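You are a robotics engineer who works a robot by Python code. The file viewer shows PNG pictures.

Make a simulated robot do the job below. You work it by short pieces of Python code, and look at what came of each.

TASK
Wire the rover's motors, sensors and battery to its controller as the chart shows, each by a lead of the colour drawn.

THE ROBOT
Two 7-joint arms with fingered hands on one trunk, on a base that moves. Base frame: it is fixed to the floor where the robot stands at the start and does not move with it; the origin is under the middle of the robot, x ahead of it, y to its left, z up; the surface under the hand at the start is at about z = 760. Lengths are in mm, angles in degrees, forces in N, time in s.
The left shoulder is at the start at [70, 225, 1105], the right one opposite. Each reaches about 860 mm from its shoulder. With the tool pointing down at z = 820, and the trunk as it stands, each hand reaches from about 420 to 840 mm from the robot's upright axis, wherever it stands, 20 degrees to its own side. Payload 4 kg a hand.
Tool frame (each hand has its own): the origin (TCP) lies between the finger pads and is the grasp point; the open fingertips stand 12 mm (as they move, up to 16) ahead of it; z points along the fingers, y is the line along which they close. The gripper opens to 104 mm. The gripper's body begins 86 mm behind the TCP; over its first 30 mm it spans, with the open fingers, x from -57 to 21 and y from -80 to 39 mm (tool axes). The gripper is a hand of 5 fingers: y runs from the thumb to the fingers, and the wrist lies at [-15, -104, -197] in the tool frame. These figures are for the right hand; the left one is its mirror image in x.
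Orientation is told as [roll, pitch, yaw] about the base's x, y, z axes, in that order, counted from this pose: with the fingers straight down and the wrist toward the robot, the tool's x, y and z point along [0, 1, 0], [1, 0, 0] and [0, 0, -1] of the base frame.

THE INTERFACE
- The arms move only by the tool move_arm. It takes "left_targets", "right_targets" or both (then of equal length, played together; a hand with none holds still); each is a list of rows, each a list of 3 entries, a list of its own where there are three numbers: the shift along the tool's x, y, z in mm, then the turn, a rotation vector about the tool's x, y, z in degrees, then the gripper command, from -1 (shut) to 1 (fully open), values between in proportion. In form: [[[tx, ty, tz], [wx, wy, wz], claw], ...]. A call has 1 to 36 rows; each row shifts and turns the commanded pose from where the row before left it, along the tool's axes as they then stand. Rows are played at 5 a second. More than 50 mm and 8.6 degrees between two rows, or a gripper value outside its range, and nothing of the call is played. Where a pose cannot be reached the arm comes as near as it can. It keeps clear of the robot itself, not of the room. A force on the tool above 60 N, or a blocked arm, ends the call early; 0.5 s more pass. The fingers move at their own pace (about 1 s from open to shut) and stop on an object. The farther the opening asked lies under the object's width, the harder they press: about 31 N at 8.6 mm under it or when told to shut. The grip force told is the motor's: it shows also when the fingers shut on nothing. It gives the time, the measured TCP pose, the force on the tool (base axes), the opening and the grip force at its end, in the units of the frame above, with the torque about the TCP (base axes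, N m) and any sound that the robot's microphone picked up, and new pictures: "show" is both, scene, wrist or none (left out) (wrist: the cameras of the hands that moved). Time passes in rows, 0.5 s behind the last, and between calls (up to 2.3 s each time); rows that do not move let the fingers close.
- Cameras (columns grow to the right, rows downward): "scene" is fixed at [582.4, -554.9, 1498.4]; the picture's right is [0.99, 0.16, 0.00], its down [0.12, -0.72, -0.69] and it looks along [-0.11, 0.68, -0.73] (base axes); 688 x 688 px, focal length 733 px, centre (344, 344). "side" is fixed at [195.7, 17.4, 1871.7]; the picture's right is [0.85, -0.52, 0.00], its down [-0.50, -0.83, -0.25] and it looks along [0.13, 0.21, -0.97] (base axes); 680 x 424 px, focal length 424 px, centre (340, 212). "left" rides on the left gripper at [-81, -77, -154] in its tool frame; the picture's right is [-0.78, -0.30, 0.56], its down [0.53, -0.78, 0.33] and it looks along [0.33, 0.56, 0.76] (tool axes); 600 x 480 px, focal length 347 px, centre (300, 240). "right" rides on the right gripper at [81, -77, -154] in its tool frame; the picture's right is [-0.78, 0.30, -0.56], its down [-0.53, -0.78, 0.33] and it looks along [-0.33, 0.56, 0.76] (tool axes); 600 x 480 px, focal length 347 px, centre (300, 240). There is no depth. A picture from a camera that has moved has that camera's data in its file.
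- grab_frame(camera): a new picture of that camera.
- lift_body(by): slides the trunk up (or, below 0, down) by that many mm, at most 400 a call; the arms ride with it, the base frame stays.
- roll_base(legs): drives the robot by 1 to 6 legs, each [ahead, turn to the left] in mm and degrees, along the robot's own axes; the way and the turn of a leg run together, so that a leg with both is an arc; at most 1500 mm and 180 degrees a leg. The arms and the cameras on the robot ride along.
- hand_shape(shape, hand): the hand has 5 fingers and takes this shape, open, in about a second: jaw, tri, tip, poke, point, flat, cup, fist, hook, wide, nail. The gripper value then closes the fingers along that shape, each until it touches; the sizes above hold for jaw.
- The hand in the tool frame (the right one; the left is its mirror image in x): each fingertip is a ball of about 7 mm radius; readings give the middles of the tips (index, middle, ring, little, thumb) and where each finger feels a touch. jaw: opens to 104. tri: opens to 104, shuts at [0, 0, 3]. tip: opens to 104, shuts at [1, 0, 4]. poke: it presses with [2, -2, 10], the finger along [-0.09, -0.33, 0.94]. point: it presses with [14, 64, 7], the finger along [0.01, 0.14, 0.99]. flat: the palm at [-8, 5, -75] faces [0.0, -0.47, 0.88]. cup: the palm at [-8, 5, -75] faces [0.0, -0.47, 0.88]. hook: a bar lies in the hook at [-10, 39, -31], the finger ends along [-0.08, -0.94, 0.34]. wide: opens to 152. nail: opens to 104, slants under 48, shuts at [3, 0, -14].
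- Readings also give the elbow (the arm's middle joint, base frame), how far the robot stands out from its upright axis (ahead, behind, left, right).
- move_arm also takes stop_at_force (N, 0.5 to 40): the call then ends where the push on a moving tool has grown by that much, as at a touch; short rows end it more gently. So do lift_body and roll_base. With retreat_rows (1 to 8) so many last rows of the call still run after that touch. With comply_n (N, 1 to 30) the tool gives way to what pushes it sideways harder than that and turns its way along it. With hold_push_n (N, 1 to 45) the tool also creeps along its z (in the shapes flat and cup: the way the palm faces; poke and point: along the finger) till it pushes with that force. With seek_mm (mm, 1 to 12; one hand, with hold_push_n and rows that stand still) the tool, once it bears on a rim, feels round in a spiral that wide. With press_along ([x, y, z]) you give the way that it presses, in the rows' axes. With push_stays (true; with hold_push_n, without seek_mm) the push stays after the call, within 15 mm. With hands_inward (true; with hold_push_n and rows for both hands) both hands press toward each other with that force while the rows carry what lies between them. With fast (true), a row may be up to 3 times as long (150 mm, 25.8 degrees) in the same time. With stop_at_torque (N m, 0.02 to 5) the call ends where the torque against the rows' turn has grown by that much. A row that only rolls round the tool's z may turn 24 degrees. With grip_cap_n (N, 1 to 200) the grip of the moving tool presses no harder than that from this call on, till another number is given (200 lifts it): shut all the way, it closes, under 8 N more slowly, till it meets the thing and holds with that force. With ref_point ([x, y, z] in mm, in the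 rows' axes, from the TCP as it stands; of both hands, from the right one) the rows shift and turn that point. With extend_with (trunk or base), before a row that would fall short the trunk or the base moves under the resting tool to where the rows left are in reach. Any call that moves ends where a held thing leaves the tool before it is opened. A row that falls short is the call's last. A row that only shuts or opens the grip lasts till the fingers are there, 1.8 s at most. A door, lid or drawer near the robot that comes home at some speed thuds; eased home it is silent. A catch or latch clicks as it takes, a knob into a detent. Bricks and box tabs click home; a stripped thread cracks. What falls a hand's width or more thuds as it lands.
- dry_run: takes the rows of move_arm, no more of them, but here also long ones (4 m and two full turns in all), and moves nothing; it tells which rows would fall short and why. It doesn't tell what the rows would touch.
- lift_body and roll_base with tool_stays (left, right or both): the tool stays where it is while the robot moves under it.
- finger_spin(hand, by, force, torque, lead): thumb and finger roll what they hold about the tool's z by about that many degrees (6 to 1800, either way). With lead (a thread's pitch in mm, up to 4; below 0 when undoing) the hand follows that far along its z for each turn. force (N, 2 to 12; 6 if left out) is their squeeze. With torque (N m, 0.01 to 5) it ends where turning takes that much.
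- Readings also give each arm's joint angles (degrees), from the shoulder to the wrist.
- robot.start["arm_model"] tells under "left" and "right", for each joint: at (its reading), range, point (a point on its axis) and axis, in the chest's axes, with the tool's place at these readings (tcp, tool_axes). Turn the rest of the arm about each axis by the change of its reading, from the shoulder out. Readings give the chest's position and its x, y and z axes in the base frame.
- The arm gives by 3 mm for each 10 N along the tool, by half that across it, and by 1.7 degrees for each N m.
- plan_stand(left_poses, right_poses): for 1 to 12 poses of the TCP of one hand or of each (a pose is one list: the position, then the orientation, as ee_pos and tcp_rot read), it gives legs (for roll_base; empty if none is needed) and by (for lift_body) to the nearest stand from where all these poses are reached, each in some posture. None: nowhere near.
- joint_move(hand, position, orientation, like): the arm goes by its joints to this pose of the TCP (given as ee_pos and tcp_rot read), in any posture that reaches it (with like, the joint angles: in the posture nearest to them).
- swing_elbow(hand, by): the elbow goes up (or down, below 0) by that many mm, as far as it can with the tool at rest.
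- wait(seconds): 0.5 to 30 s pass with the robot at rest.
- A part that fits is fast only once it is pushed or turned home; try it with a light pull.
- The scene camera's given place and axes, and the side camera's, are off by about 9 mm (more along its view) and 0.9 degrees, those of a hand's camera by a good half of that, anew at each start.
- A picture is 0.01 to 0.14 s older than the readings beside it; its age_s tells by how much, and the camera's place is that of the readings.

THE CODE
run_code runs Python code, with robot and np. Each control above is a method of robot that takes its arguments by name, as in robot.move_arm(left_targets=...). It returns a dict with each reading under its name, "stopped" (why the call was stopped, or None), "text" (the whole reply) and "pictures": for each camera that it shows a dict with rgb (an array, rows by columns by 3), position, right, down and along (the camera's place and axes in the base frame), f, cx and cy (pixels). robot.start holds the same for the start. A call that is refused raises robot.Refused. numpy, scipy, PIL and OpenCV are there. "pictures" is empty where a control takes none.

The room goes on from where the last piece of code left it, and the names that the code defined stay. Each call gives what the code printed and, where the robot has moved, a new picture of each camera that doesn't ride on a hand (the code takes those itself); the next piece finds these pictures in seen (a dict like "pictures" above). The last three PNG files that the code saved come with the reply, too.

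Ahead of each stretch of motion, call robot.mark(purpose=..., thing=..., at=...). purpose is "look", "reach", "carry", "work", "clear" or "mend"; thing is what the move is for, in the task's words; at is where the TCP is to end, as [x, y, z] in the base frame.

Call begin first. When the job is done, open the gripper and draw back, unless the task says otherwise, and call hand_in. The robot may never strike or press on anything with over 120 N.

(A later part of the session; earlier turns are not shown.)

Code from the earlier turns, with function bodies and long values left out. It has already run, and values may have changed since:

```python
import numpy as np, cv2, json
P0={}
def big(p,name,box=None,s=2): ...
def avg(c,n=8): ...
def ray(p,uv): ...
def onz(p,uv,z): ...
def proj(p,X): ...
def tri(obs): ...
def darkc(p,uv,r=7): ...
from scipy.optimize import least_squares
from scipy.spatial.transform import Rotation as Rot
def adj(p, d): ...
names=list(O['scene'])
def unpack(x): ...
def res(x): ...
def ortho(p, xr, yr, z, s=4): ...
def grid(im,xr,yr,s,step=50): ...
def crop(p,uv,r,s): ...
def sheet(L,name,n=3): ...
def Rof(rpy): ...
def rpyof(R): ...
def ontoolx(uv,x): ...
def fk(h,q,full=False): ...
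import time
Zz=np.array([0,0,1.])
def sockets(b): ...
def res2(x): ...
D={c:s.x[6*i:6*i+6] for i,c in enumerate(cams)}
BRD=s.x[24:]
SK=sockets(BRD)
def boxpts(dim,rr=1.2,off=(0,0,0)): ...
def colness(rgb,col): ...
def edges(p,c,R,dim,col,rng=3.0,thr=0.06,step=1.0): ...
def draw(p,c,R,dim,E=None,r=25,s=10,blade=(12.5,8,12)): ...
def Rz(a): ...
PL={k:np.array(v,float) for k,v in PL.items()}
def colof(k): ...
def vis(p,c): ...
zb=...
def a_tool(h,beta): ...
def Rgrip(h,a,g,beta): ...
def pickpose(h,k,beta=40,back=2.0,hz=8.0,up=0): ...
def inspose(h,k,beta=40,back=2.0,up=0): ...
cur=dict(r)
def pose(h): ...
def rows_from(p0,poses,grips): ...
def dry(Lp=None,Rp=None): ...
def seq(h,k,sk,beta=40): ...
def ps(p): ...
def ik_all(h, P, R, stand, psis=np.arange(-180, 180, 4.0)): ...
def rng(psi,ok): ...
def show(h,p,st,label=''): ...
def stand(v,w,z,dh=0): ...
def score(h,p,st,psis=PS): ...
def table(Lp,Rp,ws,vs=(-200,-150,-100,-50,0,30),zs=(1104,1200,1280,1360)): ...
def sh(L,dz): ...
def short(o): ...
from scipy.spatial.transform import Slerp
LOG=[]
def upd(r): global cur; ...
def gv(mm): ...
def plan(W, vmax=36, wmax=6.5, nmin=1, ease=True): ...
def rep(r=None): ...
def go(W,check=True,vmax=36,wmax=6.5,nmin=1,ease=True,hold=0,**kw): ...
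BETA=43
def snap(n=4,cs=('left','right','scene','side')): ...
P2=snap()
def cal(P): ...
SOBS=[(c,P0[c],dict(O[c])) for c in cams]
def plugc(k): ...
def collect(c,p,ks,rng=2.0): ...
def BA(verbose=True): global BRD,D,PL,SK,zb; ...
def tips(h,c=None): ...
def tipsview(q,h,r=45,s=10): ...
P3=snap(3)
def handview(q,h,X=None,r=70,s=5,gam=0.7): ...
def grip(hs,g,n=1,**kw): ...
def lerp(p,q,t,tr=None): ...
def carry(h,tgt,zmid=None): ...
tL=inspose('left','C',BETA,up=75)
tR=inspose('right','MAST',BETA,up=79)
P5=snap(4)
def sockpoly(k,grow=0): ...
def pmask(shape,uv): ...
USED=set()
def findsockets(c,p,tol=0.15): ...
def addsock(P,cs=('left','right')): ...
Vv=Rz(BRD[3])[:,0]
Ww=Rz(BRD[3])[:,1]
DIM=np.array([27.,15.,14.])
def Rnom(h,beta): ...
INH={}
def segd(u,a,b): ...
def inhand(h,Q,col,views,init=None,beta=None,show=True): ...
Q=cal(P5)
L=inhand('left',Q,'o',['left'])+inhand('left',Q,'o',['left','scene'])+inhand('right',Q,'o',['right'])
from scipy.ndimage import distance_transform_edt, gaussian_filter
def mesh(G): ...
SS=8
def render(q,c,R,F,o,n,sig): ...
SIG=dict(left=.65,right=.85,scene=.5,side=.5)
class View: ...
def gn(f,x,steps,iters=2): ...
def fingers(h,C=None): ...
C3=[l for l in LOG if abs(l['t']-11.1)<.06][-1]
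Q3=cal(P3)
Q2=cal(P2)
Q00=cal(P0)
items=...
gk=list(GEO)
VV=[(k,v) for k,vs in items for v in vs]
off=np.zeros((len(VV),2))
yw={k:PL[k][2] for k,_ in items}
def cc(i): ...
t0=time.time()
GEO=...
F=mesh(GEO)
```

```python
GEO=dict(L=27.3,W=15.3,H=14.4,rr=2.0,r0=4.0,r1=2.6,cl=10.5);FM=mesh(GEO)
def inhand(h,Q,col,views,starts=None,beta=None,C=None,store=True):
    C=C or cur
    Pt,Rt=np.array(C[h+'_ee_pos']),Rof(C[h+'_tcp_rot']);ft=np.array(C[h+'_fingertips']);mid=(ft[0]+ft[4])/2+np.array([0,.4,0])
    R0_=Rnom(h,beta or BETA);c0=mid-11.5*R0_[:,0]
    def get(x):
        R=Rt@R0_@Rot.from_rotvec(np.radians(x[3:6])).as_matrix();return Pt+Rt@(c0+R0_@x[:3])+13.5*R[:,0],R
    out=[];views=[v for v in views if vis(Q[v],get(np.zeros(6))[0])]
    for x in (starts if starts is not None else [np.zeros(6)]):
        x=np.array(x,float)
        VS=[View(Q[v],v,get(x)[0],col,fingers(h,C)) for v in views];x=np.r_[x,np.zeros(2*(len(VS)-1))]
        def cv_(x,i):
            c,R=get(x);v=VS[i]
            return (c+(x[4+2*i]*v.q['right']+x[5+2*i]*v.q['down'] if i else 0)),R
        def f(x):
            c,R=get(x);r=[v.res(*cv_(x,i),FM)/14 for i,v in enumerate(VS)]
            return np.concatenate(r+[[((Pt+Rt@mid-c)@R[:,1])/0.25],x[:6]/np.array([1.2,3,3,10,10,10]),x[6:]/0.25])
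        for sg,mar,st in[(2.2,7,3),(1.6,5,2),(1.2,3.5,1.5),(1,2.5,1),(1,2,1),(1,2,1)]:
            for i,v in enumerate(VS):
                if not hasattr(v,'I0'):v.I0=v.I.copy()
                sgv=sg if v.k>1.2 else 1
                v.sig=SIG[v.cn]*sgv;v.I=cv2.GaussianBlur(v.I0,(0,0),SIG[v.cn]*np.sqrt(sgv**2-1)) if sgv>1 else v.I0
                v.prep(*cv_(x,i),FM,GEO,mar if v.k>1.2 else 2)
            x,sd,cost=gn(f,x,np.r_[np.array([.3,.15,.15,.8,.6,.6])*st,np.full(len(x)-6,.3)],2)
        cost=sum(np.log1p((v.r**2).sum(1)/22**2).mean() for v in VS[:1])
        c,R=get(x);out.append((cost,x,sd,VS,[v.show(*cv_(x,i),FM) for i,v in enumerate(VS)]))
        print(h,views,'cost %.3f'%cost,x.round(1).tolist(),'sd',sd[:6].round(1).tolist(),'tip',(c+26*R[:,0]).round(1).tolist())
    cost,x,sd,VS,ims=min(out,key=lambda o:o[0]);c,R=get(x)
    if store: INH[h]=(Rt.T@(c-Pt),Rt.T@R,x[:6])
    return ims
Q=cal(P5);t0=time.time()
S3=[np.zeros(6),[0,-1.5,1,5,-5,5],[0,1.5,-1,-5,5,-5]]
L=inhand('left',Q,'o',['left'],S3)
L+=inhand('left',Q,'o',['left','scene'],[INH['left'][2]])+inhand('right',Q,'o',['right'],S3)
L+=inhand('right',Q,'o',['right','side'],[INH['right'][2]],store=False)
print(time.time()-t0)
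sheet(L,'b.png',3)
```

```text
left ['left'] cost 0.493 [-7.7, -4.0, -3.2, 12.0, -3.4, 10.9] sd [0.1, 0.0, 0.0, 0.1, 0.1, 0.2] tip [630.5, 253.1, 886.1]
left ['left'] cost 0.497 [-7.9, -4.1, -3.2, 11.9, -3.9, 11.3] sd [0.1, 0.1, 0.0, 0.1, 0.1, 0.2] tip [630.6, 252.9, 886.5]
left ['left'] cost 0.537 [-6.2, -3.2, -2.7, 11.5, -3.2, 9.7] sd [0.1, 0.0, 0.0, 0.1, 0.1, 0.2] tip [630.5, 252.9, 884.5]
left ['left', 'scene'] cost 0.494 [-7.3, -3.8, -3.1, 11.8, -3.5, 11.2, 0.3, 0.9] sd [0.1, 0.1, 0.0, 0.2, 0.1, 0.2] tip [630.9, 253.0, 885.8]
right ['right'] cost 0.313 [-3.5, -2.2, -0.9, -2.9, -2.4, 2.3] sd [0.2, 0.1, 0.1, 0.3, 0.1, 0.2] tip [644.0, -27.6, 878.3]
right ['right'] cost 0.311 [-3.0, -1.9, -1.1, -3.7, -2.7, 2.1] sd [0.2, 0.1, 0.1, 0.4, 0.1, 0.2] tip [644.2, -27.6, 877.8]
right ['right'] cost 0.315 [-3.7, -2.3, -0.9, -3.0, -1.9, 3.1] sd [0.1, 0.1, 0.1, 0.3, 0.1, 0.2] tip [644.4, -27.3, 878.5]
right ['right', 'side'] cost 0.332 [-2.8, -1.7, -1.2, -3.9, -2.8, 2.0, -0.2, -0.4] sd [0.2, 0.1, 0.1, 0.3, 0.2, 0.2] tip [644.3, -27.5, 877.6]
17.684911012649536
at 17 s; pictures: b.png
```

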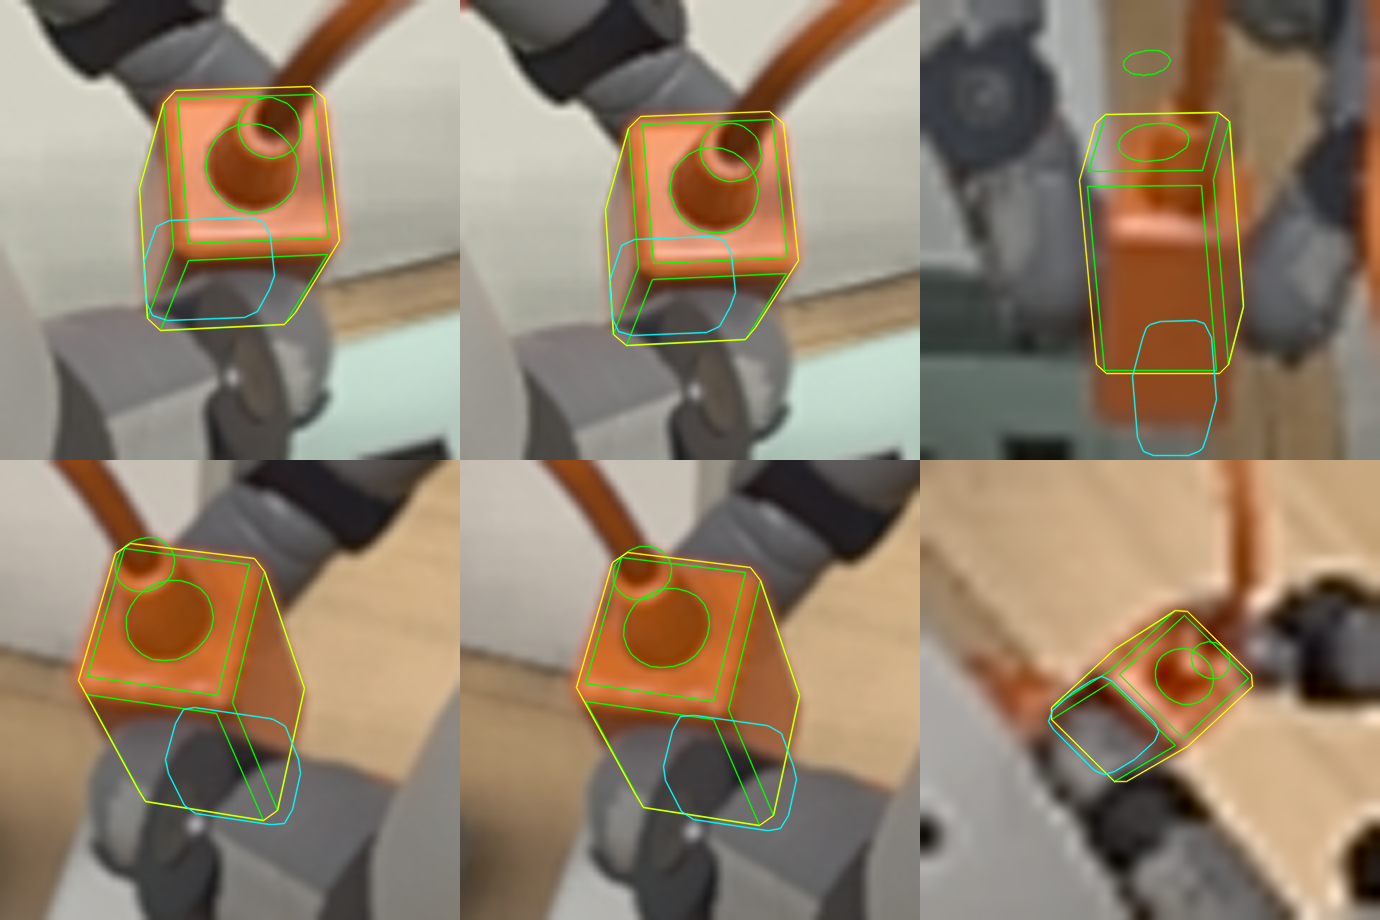

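```python
def meshi(d): 
    G=dict(GEO);G['L']+=d;G['W']+=d;G['H']+=d;return mesh(G)
def inhand(h,Q,col,views,starts=None,beta=None,C=None,store=True,s0=0.8,x00=0.):
    C=C or cur
    Pt,Rt=np.array(C[h+'_ee_pos']),Rof(C[h+'_tcp_rot']);ft=np.array(C[h+'_fingertips']);mid=(ft[0]+ft[4])/2+np.array([0,.4,0])
    R0_=Rnom(h,beta or BETA);c0=mid-11.5*R0_[:,0]
    def get(x):
        R=Rt@R0_@Rot.from_rotvec(np.radians(x[3:6])).as_matrix();return Pt+Rt@(c0+R0_@x[:3])+13.5*R[:,0],R
    out=[];views=[v for v in views if vis(Q[v],get(np.zeros(6))[0])]
    for x in (starts if starts is not None else [np.zeros(6)]):
        x=np.array(x,float)
        VS=[View(Q[v],v,get(x)[0],col,fingers(h,C)) for v in views];x=np.r_[x,0,np.zeros(2*(len(VS)-1))]
        def cv_(x,i):
            c,R=get(x);v=VS[i]
            return (c+(x[5+2*i]*v.q['right']+x[6+2*i]*v.q['down'] if i else 0)),R,(FM if i else meshi(x[6]))
        def f(x):
            c,R=get(x);r=[v.res(*cv_(x,i))/(70 if i==0 else 40) for i,v in enumerate(VS)]
            return np.concatenate(r+[[((Pt+Rt@mid-c)@R[:,1])/0.4],(x[:7]-[x00,0,0,0,0,0,0])/np.array([s0,4,4,12,12,12,1]),x[7:]/0.6])
        for sg,mar,st in[(2.2,7,3),(1.6,5,2),(1.2,3.5,1.5),(1,2.5,1),(1,2,1),(1,2,1)]:
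            for i,v in enumerate(VS):
                if not hasattr(v,'I0'):v.I0=v.I.copy()
                sgv=sg if v.k>1.2 else sg**.7
                v.sig=SIG[v.cn]*sgv;v.I=cv2.GaussianBlur(v.I0,(0,0),SIG[v.cn]*np.sqrt(sgv**2-1)) if sgv>1 else v.I0
                v.prep(*cv_(x,i),GEO,mar if v.k>1.2 else max(2,mar/2))
            x,sd,cost=gn(f,x,np.r_[np.array([.3,.15,.15,.8,.6,.6,.2])*st,np.full(len(x)-7,.3)],2)
        cost=sum(np.log1p((v.r**2).sum(1)/22**2).mean() for v in VS[:1])
        c,R=get(x);out.append((cost,x,sd,VS,[v.show(*cv_(x,i)) for i,v in enumerate(VS)]))
        print(h,views,'cost %.3f'%cost,x.round(1).tolist(),'sd',sd[:7].round(1).tolist(),'tip',(c+26*R[:,0]).round(1).tolist())
    cost,x,sd,VS,ims=min(out,key=lambda o:o[0]);c,R=get(x)
    if store: INH[h]=(Rt.T@(c-Pt),Rt.T@R,x[:6])
    return ims
S2=[np.zeros(6),[0,-1.,-1,5,-5,5]]
L=inhand('left',Q,'o',['left'],S2)
L+=inhand('left',Q,'o',['left','scene'],[INH['left'][2]])+inhand('right',Q,'o',['right'],S2)
L+=inhand('right',Q,'o',['right','side'],[INH['right'][2]],store=False)
sheet(L,'b.png',3)
print(cur['left_fingertips'],cur['right_fingertips'])
```

```text
left ['left'] cost 0.508 [-1.1, -1.1, -1.2, 12.1, -2.7, 7.1, 0.8] sd [0.5, 0.2, 0.1, 0.7, 0.5, 1.0, 0.1] tip [631.0, 251.9, 879.1]
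left ['left'] cost 0.516 [-0.6, -0.9, -1.1, 12.3, -2.7, 6.8, 0.9] sd [0.5, 0.2, 0.2, 0.7, 0.5, 1.0, 0.1] tip [631.0, 251.9, 878.6]
left ['left', 'scene'] cost 0.520 [-0.6, -0.9, -1.1, 12.3, -2.7, 6.5, 0.9, 0.3, 0.1] sd [0.4, 0.2, 0.1, 0.7, 0.5, 0.7, 0.1] tip [630.8, 251.9, 878.6]
right ['right'] cost 0.300 [0.2, -0.6, -1.9, -3.4, -2.2, 1.4, 0.6] sd [0.6, 0.3, 0.2, 1.7, 0.6, 1.1, 0.2] tip [644.8, -26.4, 874.6]
right ['right'] cost 0.297 [0.2, -0.6, -1.9, -3.6, -2.4, 1.3, 0.6] sd [0.6, 0.3, 0.2, 1.7, 0.9, 1.1, 0.2] tip [644.8, -26.5, 874.5]
right ['right', 'side'] cost 0.318 [0.1, -0.5, -1.9, -4.0, -2.1, 1.2, 0.6, 0.0, 0.1] sd [0.6, 0.3, 0.2, 1.5, 0.8, 1.1, 0.2] tip [644.8, -26.4, 874.7]
[[-5.2, 10.8, 4.5], [8.2, -2.2, -59.3], [24.7, -5.0, -66.5], [37.5, -5.3, -71.0], [0.5, -13.9, 2.4]] [[1.1, 11.3, 4.1], [-7.9, -1.7, -59.4], [-24.9, -4.6, -64.8], [-36.4, -6.0, -71.3], [-0.1, -13.3, 2.8]]
at 17 s; pictures: b.png
```

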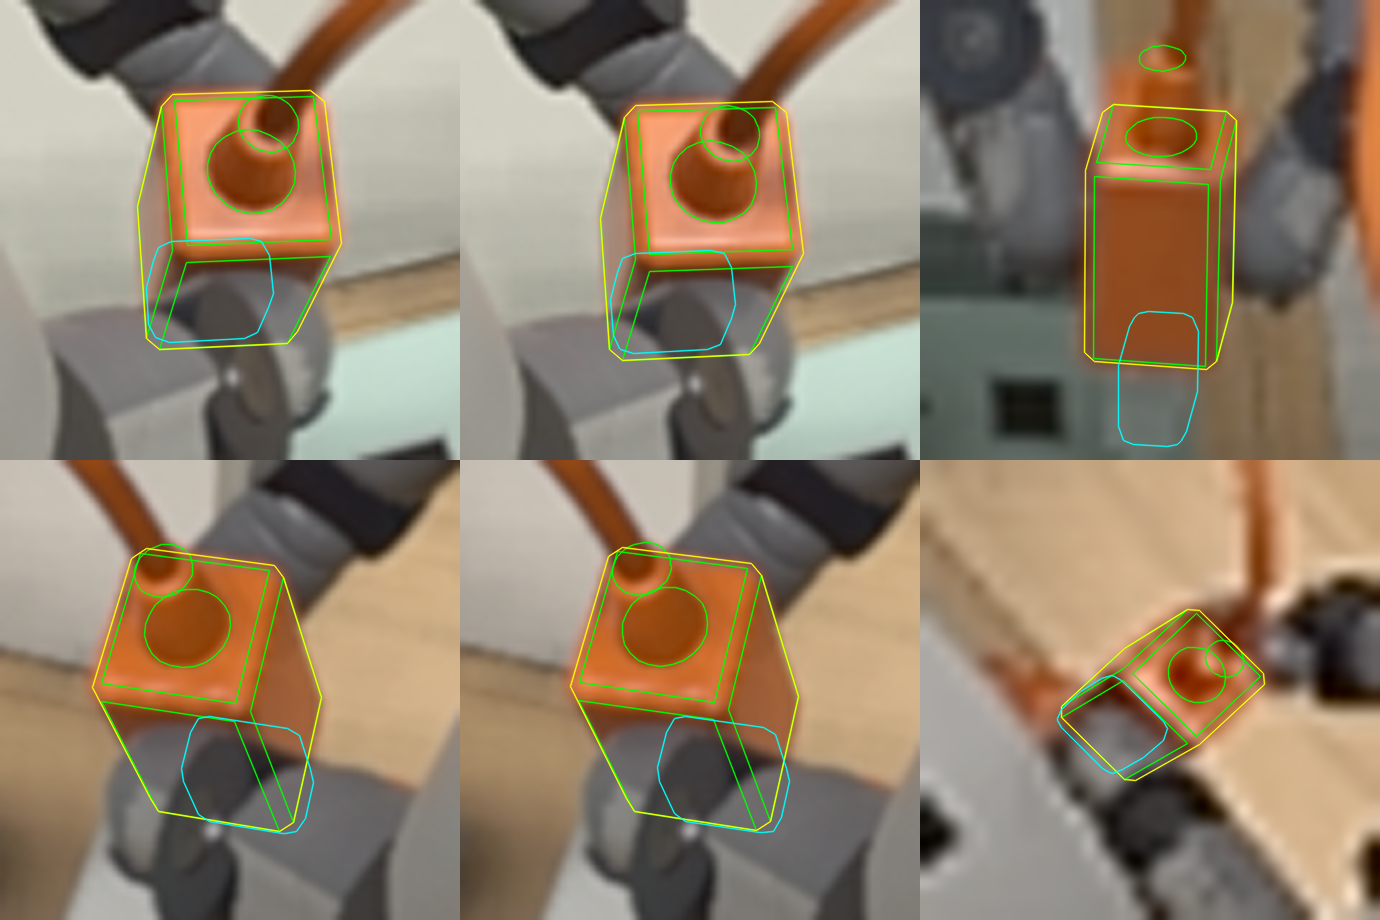

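```python
def localoff(c,p,k):
    o=findsockets(c,p);q=adj(p,D[c])
    if not o: print('no sockets seen');return np.zeros(3)
    X=np.array([SK[j] for j in o]);U=np.array(list(o.values()));w=1/(0.25+np.linalg.norm(X-SK[k],axis=1)/250)
    s=least_squares(lambda d:np.r_[((proj(q,X+d)-U)*w[:,None]).ravel(),d/np.array([1.2,1.2,.6])],np.zeros(3))
    print(c,'sees',list(o),'offset',s.x.round(2),'res',np.abs(proj(q,X+s.x)-U).max().round(2));return s.x
OFF={'left':np.zeros(3),'right':np.zeros(3)}
def aim(h,k,up,yaw=0):
    c,Rp,_=INH[h];g=Rz(yaw)@Vv;Rd=np.stack([-Zz,g,np.cross(-Zz,g)],1);R=Rd@Rp.T
    return SK[k]+OFF[h]+Zz*(26+up)-R@c,R
def tipof(h):
    P,R=pose(h);c,Rp,_=INH[h];return P+R@(c+26*Rp[:,0]),R@Rp
def err(h,k):
    t,R=tipof(h);d=t-SK[k]-OFF[h]
    print(h,k,'tip v,w,z',np.round([d@Vv,d@Ww,d[2]],2),'tilt v,w',np.degrees([R[:,0]@Vv,R[:,0]@Ww]).round(1),'yaw',np.degrees(R[:,1]@Ww).round(1))
OFF['left']=localoff('left',P5['left'],'C');OFF['right']=localoff('right',P5['right'],'MAST')
tL=aim('left','C',7);tR=aim('right','MAST',7);print(tL[0],rpyof(tL[1]),tR[0],rpyof(tR[1]))
robot.mark(purpose="carry",thing="orange lead for C to mast motor",at=tL[0].round().tolist())
go({'left':[tL],'right':[tR]},vmax=16,wmax=3.5)
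P6=snap(4);Q=cal(P6)
OFF['left']=localoff('left',P6['left'],'C');OFF['right']=localoff('right',P6['right'],'MAST')
L=inhand('left',Q,'o',['left','scene'],[INH['left'][2]])+inhand('right',Q,'o',['right'],[INH['right'][2]])
err('left','C');err('right','MAST')
sheet(L,'b.png',3)
sheet([cv2.resize(P6[c]['rgb'],None,fx=1.3,fy=1.3) for c in('left','right')],'a.png',2)
```

```text
left sees ['D', 's4', 'POWER', 'PUSHER', 'MAST'] offset [ 0.89  0.04 -0.1 ] res 0.43
right sees ['C', 'D', 's4', 'POWER', 'PUSHER'] offset [-0.3   0.36  0.03] res 0.15
[628.15595259 258.13993452 847.1271173 ] [-39.62799955   6.19907976  17.7836172 ] [643.05407063 -30.33108069 845.14201093] [45.3119444   1.41264787  1.67294168]
t 18.5 stopped None {"left joints allow a turn about the tool's z of": [60.0, -100.0], "right joints allow a turn about the tool's z of": [90.0, -40.0], 'robot x, y, heading': [2.6, -0.6, -0.0], 'chest position': [-0.1, 0.9, 1305.7]}
  left [626.4, 258.9, 844.7] [-39.8, 6.2, 17.4] F [-0.1, -0.2, -0.4] gap 11.5 14.1 q [19, 15, 3, 70, 45, -53, 14] el [192, 314, 1012] {'left_touch': [[-2.0, 6.7, 3.9], None, None, None, [-4.5, -8.9, 3.1]]}
  right [641.7, -30.1, 845.7] [45.5, 1.3, 1.8] F [0.3, -0.4, 0.3] gap 9.9 31.2 q [65, 22, -113, 57, -137, -5, -79] el [353, -334, 1170] {'right_touch': [[1.4, 7.8, 3.4], None, None, None, [0.7, -8.8, 2.6]]}
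left sees ['D', 'POWER', 'PUSHER'] offset [-0.73  0.28 -0.52] res 0.86
right sees ['D', 'POWER', 'PUSHER'] offset [ 0.8  -0.05  0.  ] res 0.16
left ['left', 'scene'] cost 0.367 [-0.5, 2.7, -0.7, -11.5, -3.8, -12.0, 0.6, 0.6, -0.0] sd [0.4, 0.2, 0.1, 1.2, 0.5, 0.7, 0.2] tip [619.5, 250.1, 818.9]
right ['right'] cost 0.302 [-0.4, 0.6, -1.0, -2.3, -0.8, -2.5, 0.9] sd [0.6, 0.3, 0.2, 1.5, 0.8, 1.4, 0.3] tip [639.2, -25.8, 816.2]
left C tip v,w,z [-7.7  -3.94  7.46] tilt v,w [-16.7  -5.4] yaw 22.5
right MAST tip v,w,z [-3.83  1.09  8.29] tilt v,w [-3.6  1.9] yaw -1.1
at 19 s; pictures: scene, side, b.png, a.png
```

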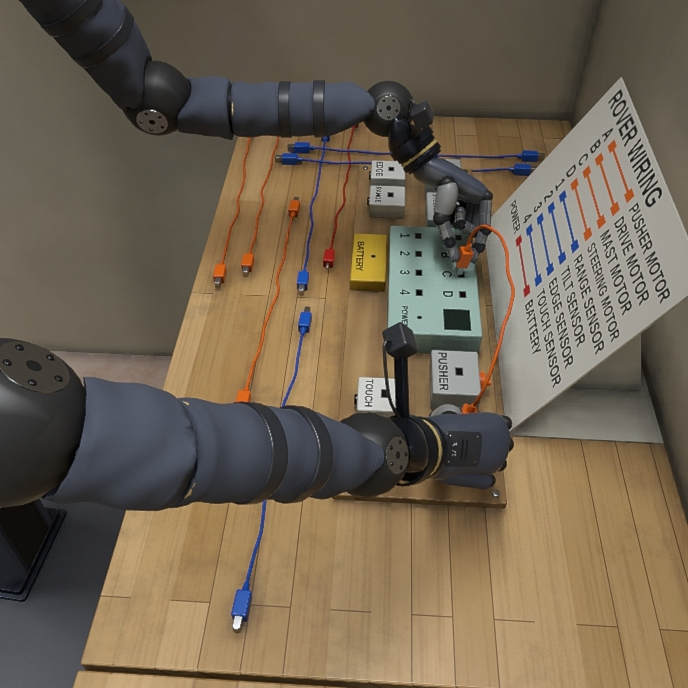

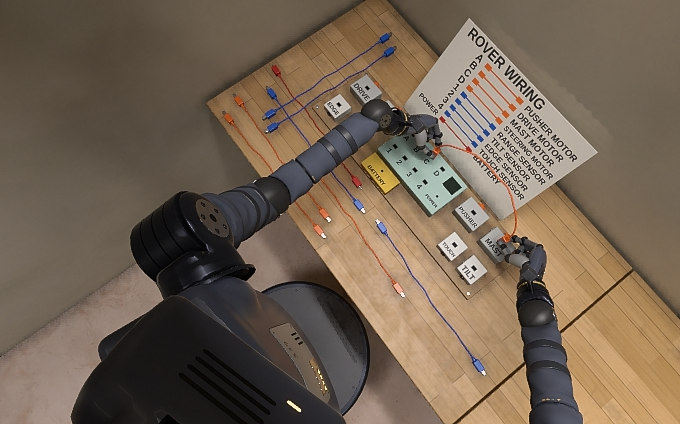

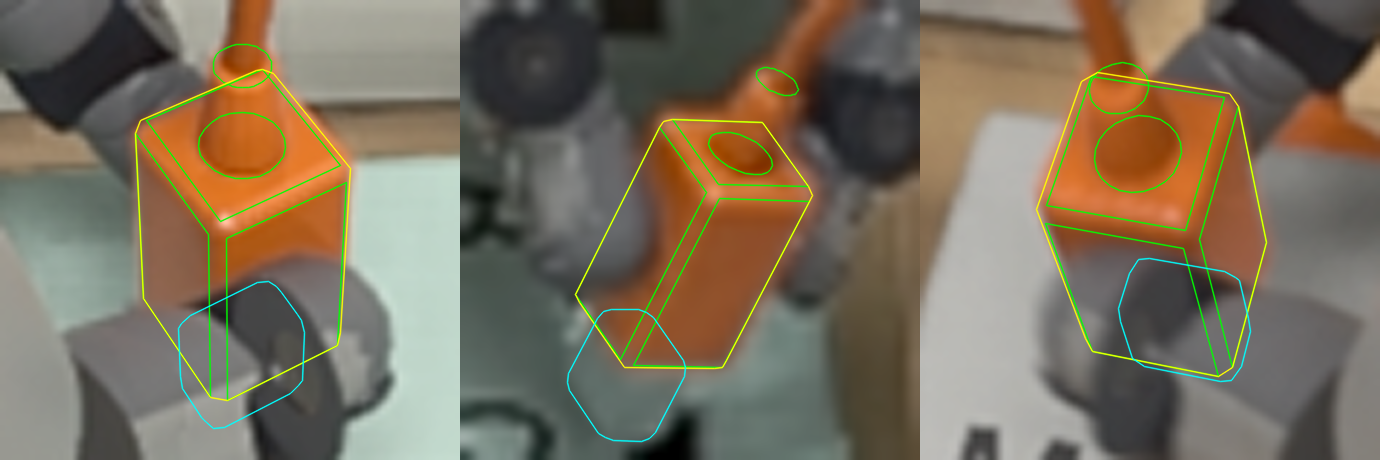

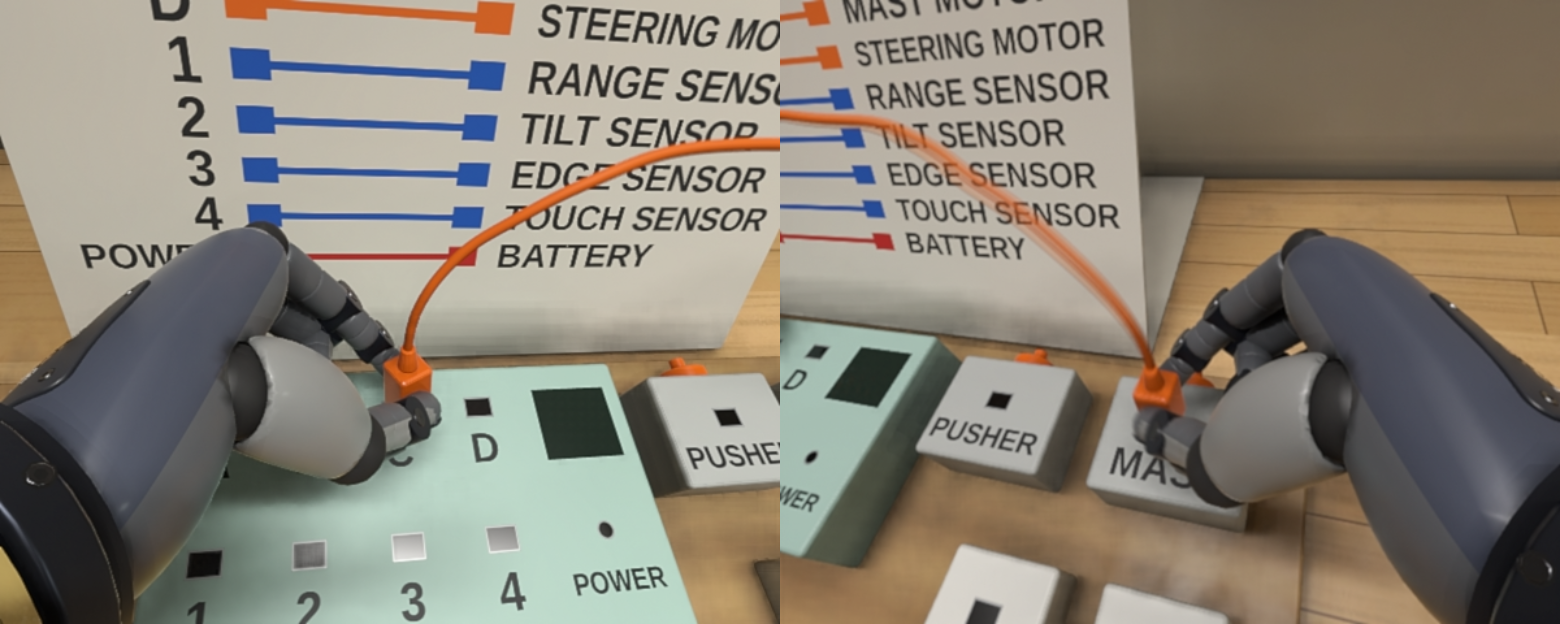

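```python
L=[]
for i in range(4):
    upd(robot.wait(seconds=0.5))
    print(cur['t'],[(cur[h+'_ee_pos'],cur[h+'_finger_force'],cur[h+'_fingertips'][0],cur[h+'_fingertips'][4]) for h in('left','right')])
    for h in('left','right'):
        p=robot.grab_frame(camera=h)['pictures'][h];L.append(handview(adj(p,D[h]),h,r=50,s=3.5))
sheet(L[0::2]+L[1::2],'b.png',4)
print(cur['text'])
```

```text
20.3 [([626.4, 259.3, 844.9], 14.2, [-4.3, 10.7, 3.7], [-0.8, -14.3, 1.4]), ([641.7, -29.9, 845.3], 31.7, [1.1, 11.3, 4.1], [4.0, -12.6, 2.9])]
20.9 [([626.4, 259.2, 844.9], 13.5, [-4.3, 10.7, 3.7], [-2.2, -14.2, 2.7]), ([641.8, -29.9, 845.3], 30.7, [1.5, 12.1, 4.0], [-3.7, -12.4, 1.4])]
21.6 [([626.4, 259.2, 844.9], 14.1, [-2.9, 10.6, 3.8], [-3.0, -13.6, 3.4]), ([641.8, -29.9, 845.3], 30.9, [2.1, 10.7, 4.3], [-5.5, -11.0, 1.0])]
22.2 [([626.4, 259.2, 844.9], 14.3, [-2.9, 10.6, 3.8], [-3.0, -13.6, 3.4]), ([641.8, -29.9, 845.3], 30.8, [1.5, 10.7, 4.1], [2.8, -12.9, 2.2])]
t: 22.2
left_ee_pos: [626.4, 259.2, 844.9]
left_tcp_rot: [-39.8, 6.2, 17.4]
left_ft_force: [0.7, -0.5, 0.0]
left_mean force: [-0.1, 0.13, -0.09]
left_torque: [-0.01, 0.01, -0.01]
left_finger_gap: 10.1
left_finger_force: 14.3
left_shape: tip
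left_fingertips: [[-2.9, 10.6, 3.8], [8.6, -1.9, -58.6], [24.7, -5.0, -66.5], [37.5, -5.3, -71.0], [-3.0, -13.6, 3.4]]
left_touch: [[-3.9, 6.8, 3.9], -, -, -, [-2.5, -8.4, 2.5]]
left_joint angles: [19.3, 15.5, 3.3, 70.0, 45.0, -53.2, 14.3]
left_elbow: [192.0, 314.5, 1012.4]
right_ee_pos: [641.8, -29.9, 845.3]
right_tcp_rot: [45.5, 1.3, 1.8]
right_ft_force: [-0.2, -0.1, 0.1]
right_mean force: [-0.05, 0.32, -0.15]
right_torque: [-0.03, -0.01, -0.01]
right_finger_gap: 9.4
right_finger_force: 30.8
right_shape: tip
right_fingertips: [[1.5, 10.7, 4.1], [-7.9, -1.7, -59.4], [-24.9, -4.6, -64.8], [-36.4, -6.0, -71.3], [2.8, -12.9, 2.2]]
right_touch: [[0.6, 7.9, 2.7], -, -, -, [2.0, -7.5, 1.7]]
right_joint angles: [65.4, 21.8, -112.8, 57.3, -137.3, -5.0, -79.0]
right_elbow: [352.6, -333.8, 1169.6]
trunk travel left (down, up): [-800.0, 140.0]
robot x, y, heading: [2.6, -0.6, -0.0]
stands out: [688.0, 270.0, 422.0, 409.0]
chest position: [-0.1, 1.0, 1305.7]
chest axes: [[1.0, 0.0, -0.0002], [0.0, 1.0, 0.0], [0.0002, 0.0, 1.0]]
at 22 s; pictures: scene, side, b.png
```

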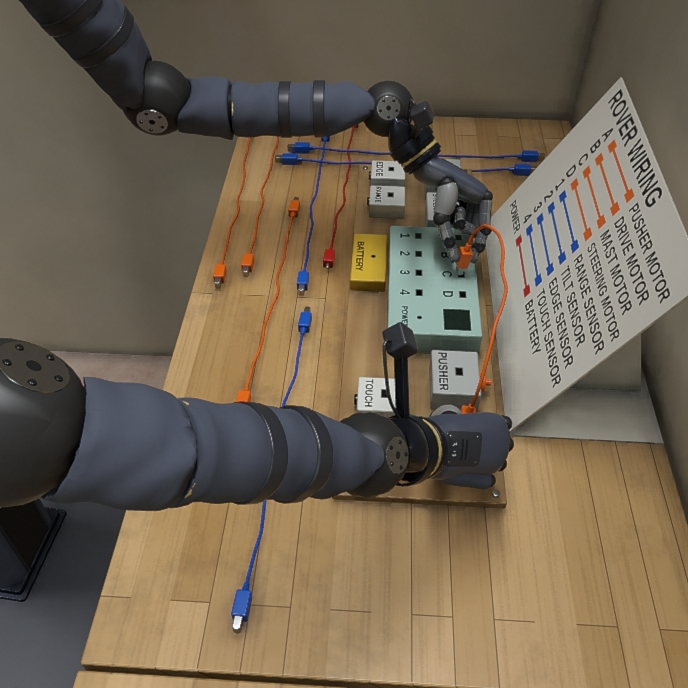

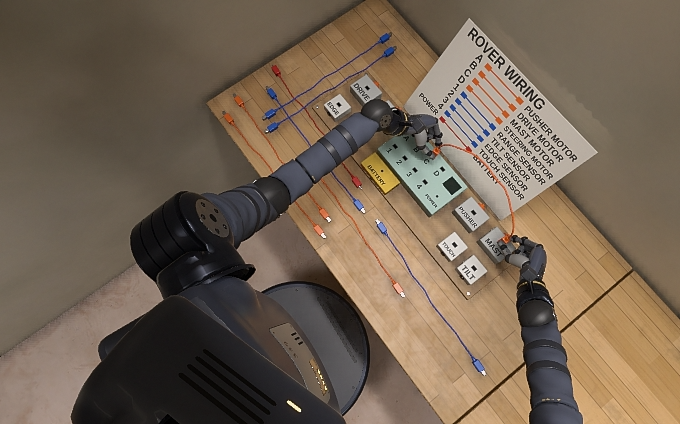

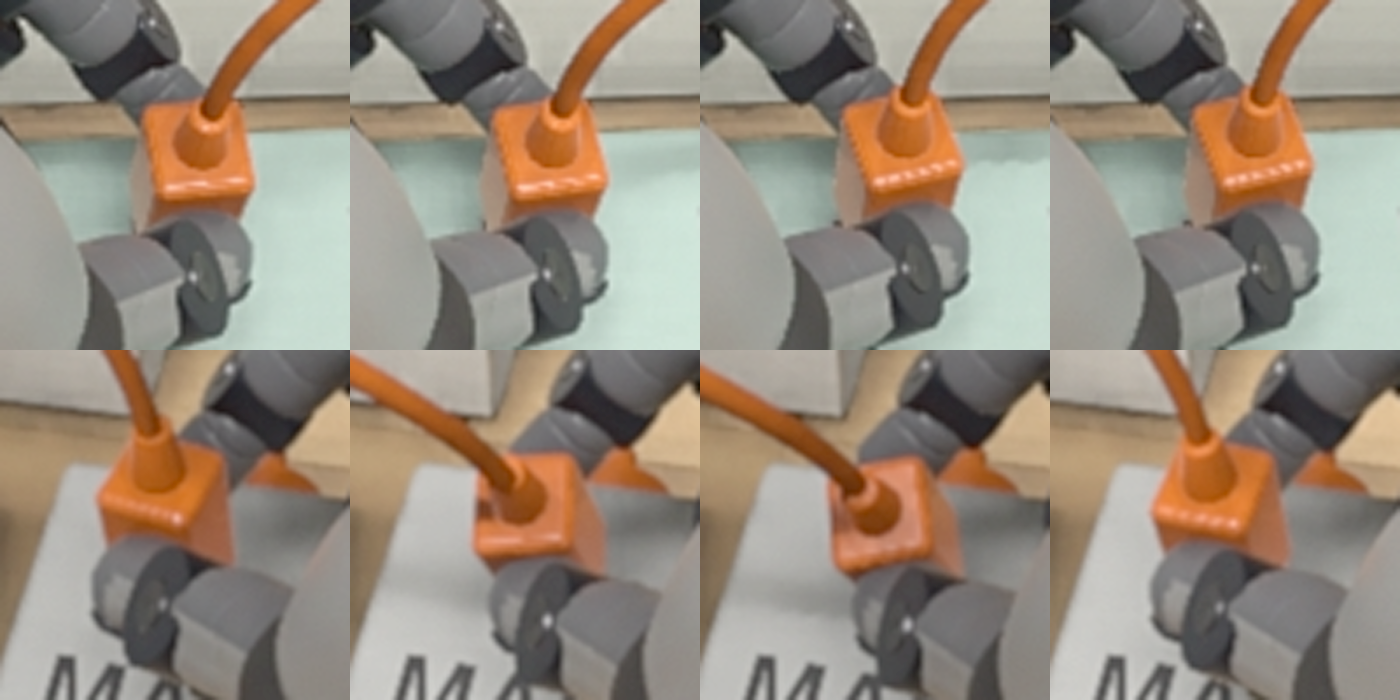

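```python
robot.mark(purpose="carry",thing="orange lead for C to mast motor",at=pose('right')[0].round().tolist())
grip(['right'],-1.0,grip_cap_n=13)
def watch(n=3,dt=0.5):
    L=[]
    for i in range(n):
        upd(robot.wait(seconds=dt))
        print(cur['t'],[(cur[h+'_finger_force'],cur[h+'_fingertips'][0],cur[h+'_fingertips'][4]) for h in('left','right')])
        for h in('left','right'):
            p=robot.grab_frame(camera=h)['pictures'][h];L.append(handview(adj(p,D[h]),h,r=50,s=3.5))
    sheet(L[0::2]+L[1::2],'b.png',n)
watch(3)
```

```text
t 23.0 stopped None {"right joints allow a turn about the tool's z of": [90.0, -40.0], 'robot x, y, heading': [2.6, -0.6, -0.0], 'chest position': [-0.1, 1.0, 1305.7]}
  left [626.4, 259.2, 844.9] [-39.8, 6.2, 17.4] F [0.0, -0.2, 0.4] gap 10.1 14.0 q [19, 16, 3, 70, 45, -53, 14] el [192, 314, 1012] {'left_mean force': [-0.17, 0.26, -0.07], 'left_touch': [[-3.5, 6.8, 3.1], None, None, None, [-2.9, -8.7, 3.0]]}
  right [641.8, -29.9, 845.3] [45.5, 1.3, 1.8] F [0.3, -0.7, 0.0] gap 10.7 16.0 q [65, 22, -113, 57, -137, -5, -79] el [353, -334, 1170] {'right_mean force': [-0.52, 0.05, -0.07], 'right_touch': [[1.7, 7.0, 3.7], None, None, None, [2.3, -8.7, 3.3]]}
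23.5 [(13.5, [-2.9, 10.6, 3.8], [-3.0, -13.6, 3.4]), (13.2, [1.5, 10.7, 4.1], [2.1, -14.3, 2.6])]
24.0 [(13.7, [-2.9, 10.6, 3.8], [-3.0, -13.6, 3.4]), (13.3, [1.9, 11.7, 3.8], [2.1, -14.3, 2.6])]
24.6 [(13.1, [-2.9, 10.6, 3.8], [-3.0, -13.6, 3.4]), (13.0, [1.9, 11.7, 3.8], [2.1, -14.3, 2.6])]
at 25 s; pictures: scene, side, b.png
```

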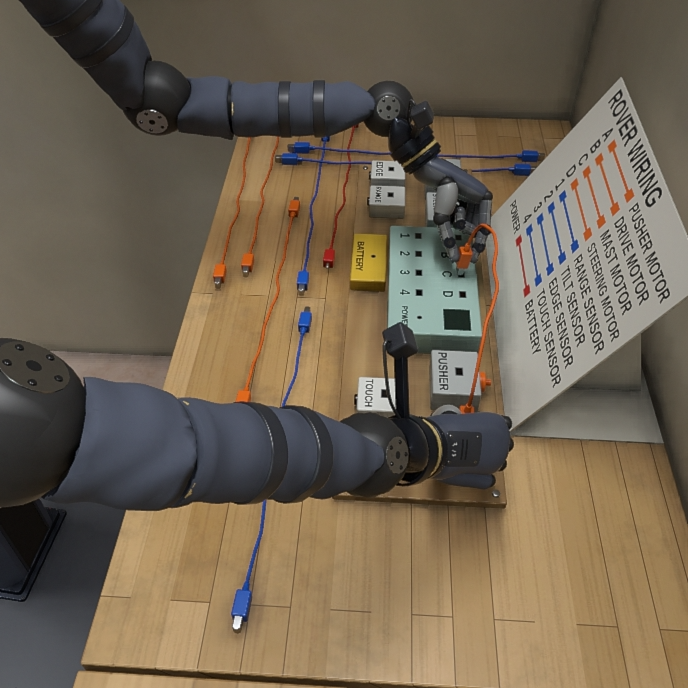

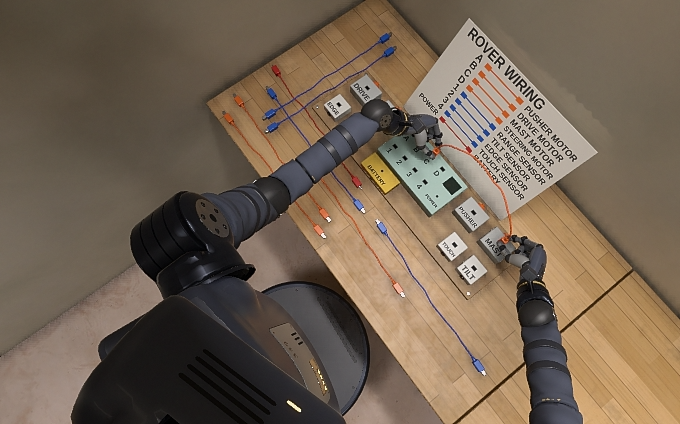

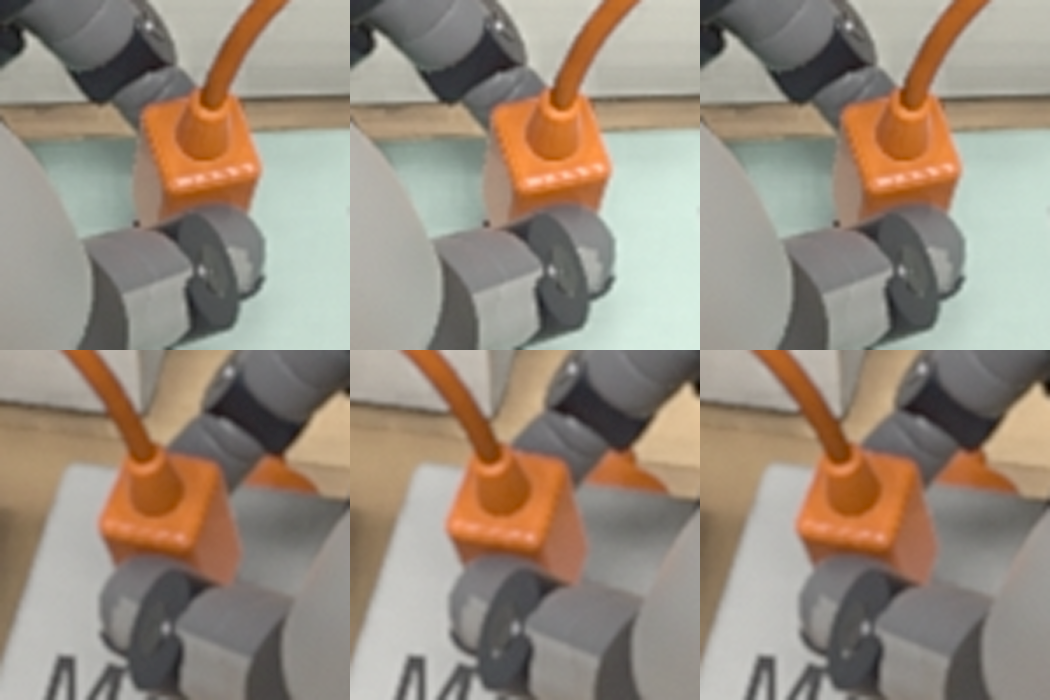

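```python
P7=snap(3);Q=cal(P7)
OFF['left']=localoff('left',P7['left'],'C');OFF['right']=localoff('right',P7['right'],'MAST')
L=inhand('left',Q,'o',['left','scene'],[np.zeros(6)])+inhand('right',Q,'o',['right'],[np.zeros(6)])
err('left','C');err('right','MAST')
tL=aim('left','C',3);tR=aim('right','MAST',3);print(tL[0],rpyof(tL[1]),tR[0],rpyof(tR[1]))
go({'left':[tL],'right':[tR]},vmax=4,wmax=3.5)
err('left','C');err('right','MAST')
P8=snap(3);Q=cal(P8)
OFF['left']=localoff('left',P8['left'],'C');OFF['right']=localoff('right',P8['right'],'MAST')
L+=inhand('left',Q,'o',['left','scene'],[INH['left'][2]])+inhand('right',Q,'o',['right'],[INH['right'][2]])
err('left','C');err('right','MAST')
sheet(L,'b.png',3)
```

```text
left sees ['D', 'POWER', 'PUSHER'] offset [-0.72  0.03 -0.49] res 0.81
right sees ['D', 'POWER', 'PUSHER'] offset [ 0.79 -0.14 -0.02] res 0.18
left ['left', 'scene'] cost 0.487 [-0.4, 0.3, 0.1, 2.2, -2.2, -0.5, 0.6, 0.7, -0.2] sd [0.4, 0.2, 0.1, 1.0, 0.6, 0.7, 0.1] tip [623.8, 253.5, 816.7]
right ['right'] cost 0.309 [-0.1, -0.5, -0.1, 0.1, -0.6, 2.1, 0.5] sd [0.5, 0.3, 0.2, 1.4, 0.8, 1.1, 0.2] tip [641.1, -25.3, 816.6]
left C tip v,w,z [-3.11 -0.65  5.24] tilt v,w [-6.8 -0.4] yaw 9.8
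right MAST tip v,w,z [-1.86  1.45  8.72] tilt v,w [0.9 1.9] yaw -3.6
[627.01097844 259.64246769 842.87019402] [-40.78693351  -0.53225498   7.48550357] [644.37388051 -30.10865958 839.71283464] [43.5559731   2.07521879  5.37386813]
t 26.0 stopped None {"left joints allow a turn about the tool's z of": [50.0, -110.0], "right joints allow a turn about the tool's z of": [20.0, -30.0], 'robot x, y, heading': [2.6, -0.6, -0.0], 'chest position': [0.1, 1.0, 1305.7]}
  left [628.1, 258.8, 842.6] [-40.5, -0.1, 7.6] F [0.2, -0.3, -0.4] gap 10.1 13.8 q [21, 17, 3, 64, 58, -52, -5] el [203, 321, 1018] {'left_touch': [[-2.8, 6.6, 4.3], None, None, None, [-4.2, -8.9, 2.5]]}
  right [644.2, -30.1, 837.6] [43.6, 1.8, 5.3] F [0.2, 0.3, 0.0] gap 10.8 12.8 q [70, 18, -124, 53, -137, -11, -72] el [365, -310, 1185] {'right_touch': [[2.3, 7.1, 4.1], None, None, None, [2.1, -8.7, 2.9]]}
left C tip v,w,z [ 0.8  -0.81  2.71] tilt v,w [-0.4  0.3] yaw 0.1
right MAST tip v,w,z [-0.03  0.05  0.89] tilt v,w [0.3 0. ] yaw -0.1
left sees ['D', 's3', 's4', 'POWER', 'PUSHER'] offset [-0.13  0.93 -0.62] res 0.35
right sees ['D', 'POWER', 'PUSHER'] offset [-0.44  0.93  0.34] res 0.48
left ['left', 'scene'] cost 0.520 [-0.2, 0.5, -1.6, 2.3, -2.6, -1.5, 0.6, 0.2, 0.3] sd [0.4, 0.2, 0.1, 1.0, 0.6, 0.7, 0.2] tip [627.0, 255.1, 814.0]
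right ['right'] cost 0.313 [0.3, 0.4, -2.9, -2.0, -2.3, -2.3, 0.8] sd [0.6, 0.3, 0.2, 1.6, 0.8, 1.1, 0.2] tip [640.7, -25.2, 808.5]
left C tip v,w,z [-0.47 -0.15  2.74] tilt v,w [-1.4 -0.1] yaw 0.0
right MAST tip v,w,z [-1.06  0.41  0.25] tilt v,w [-4.1 -1.8] yaw 2.0
at 26 s; pictures: scene, side, b.png
```

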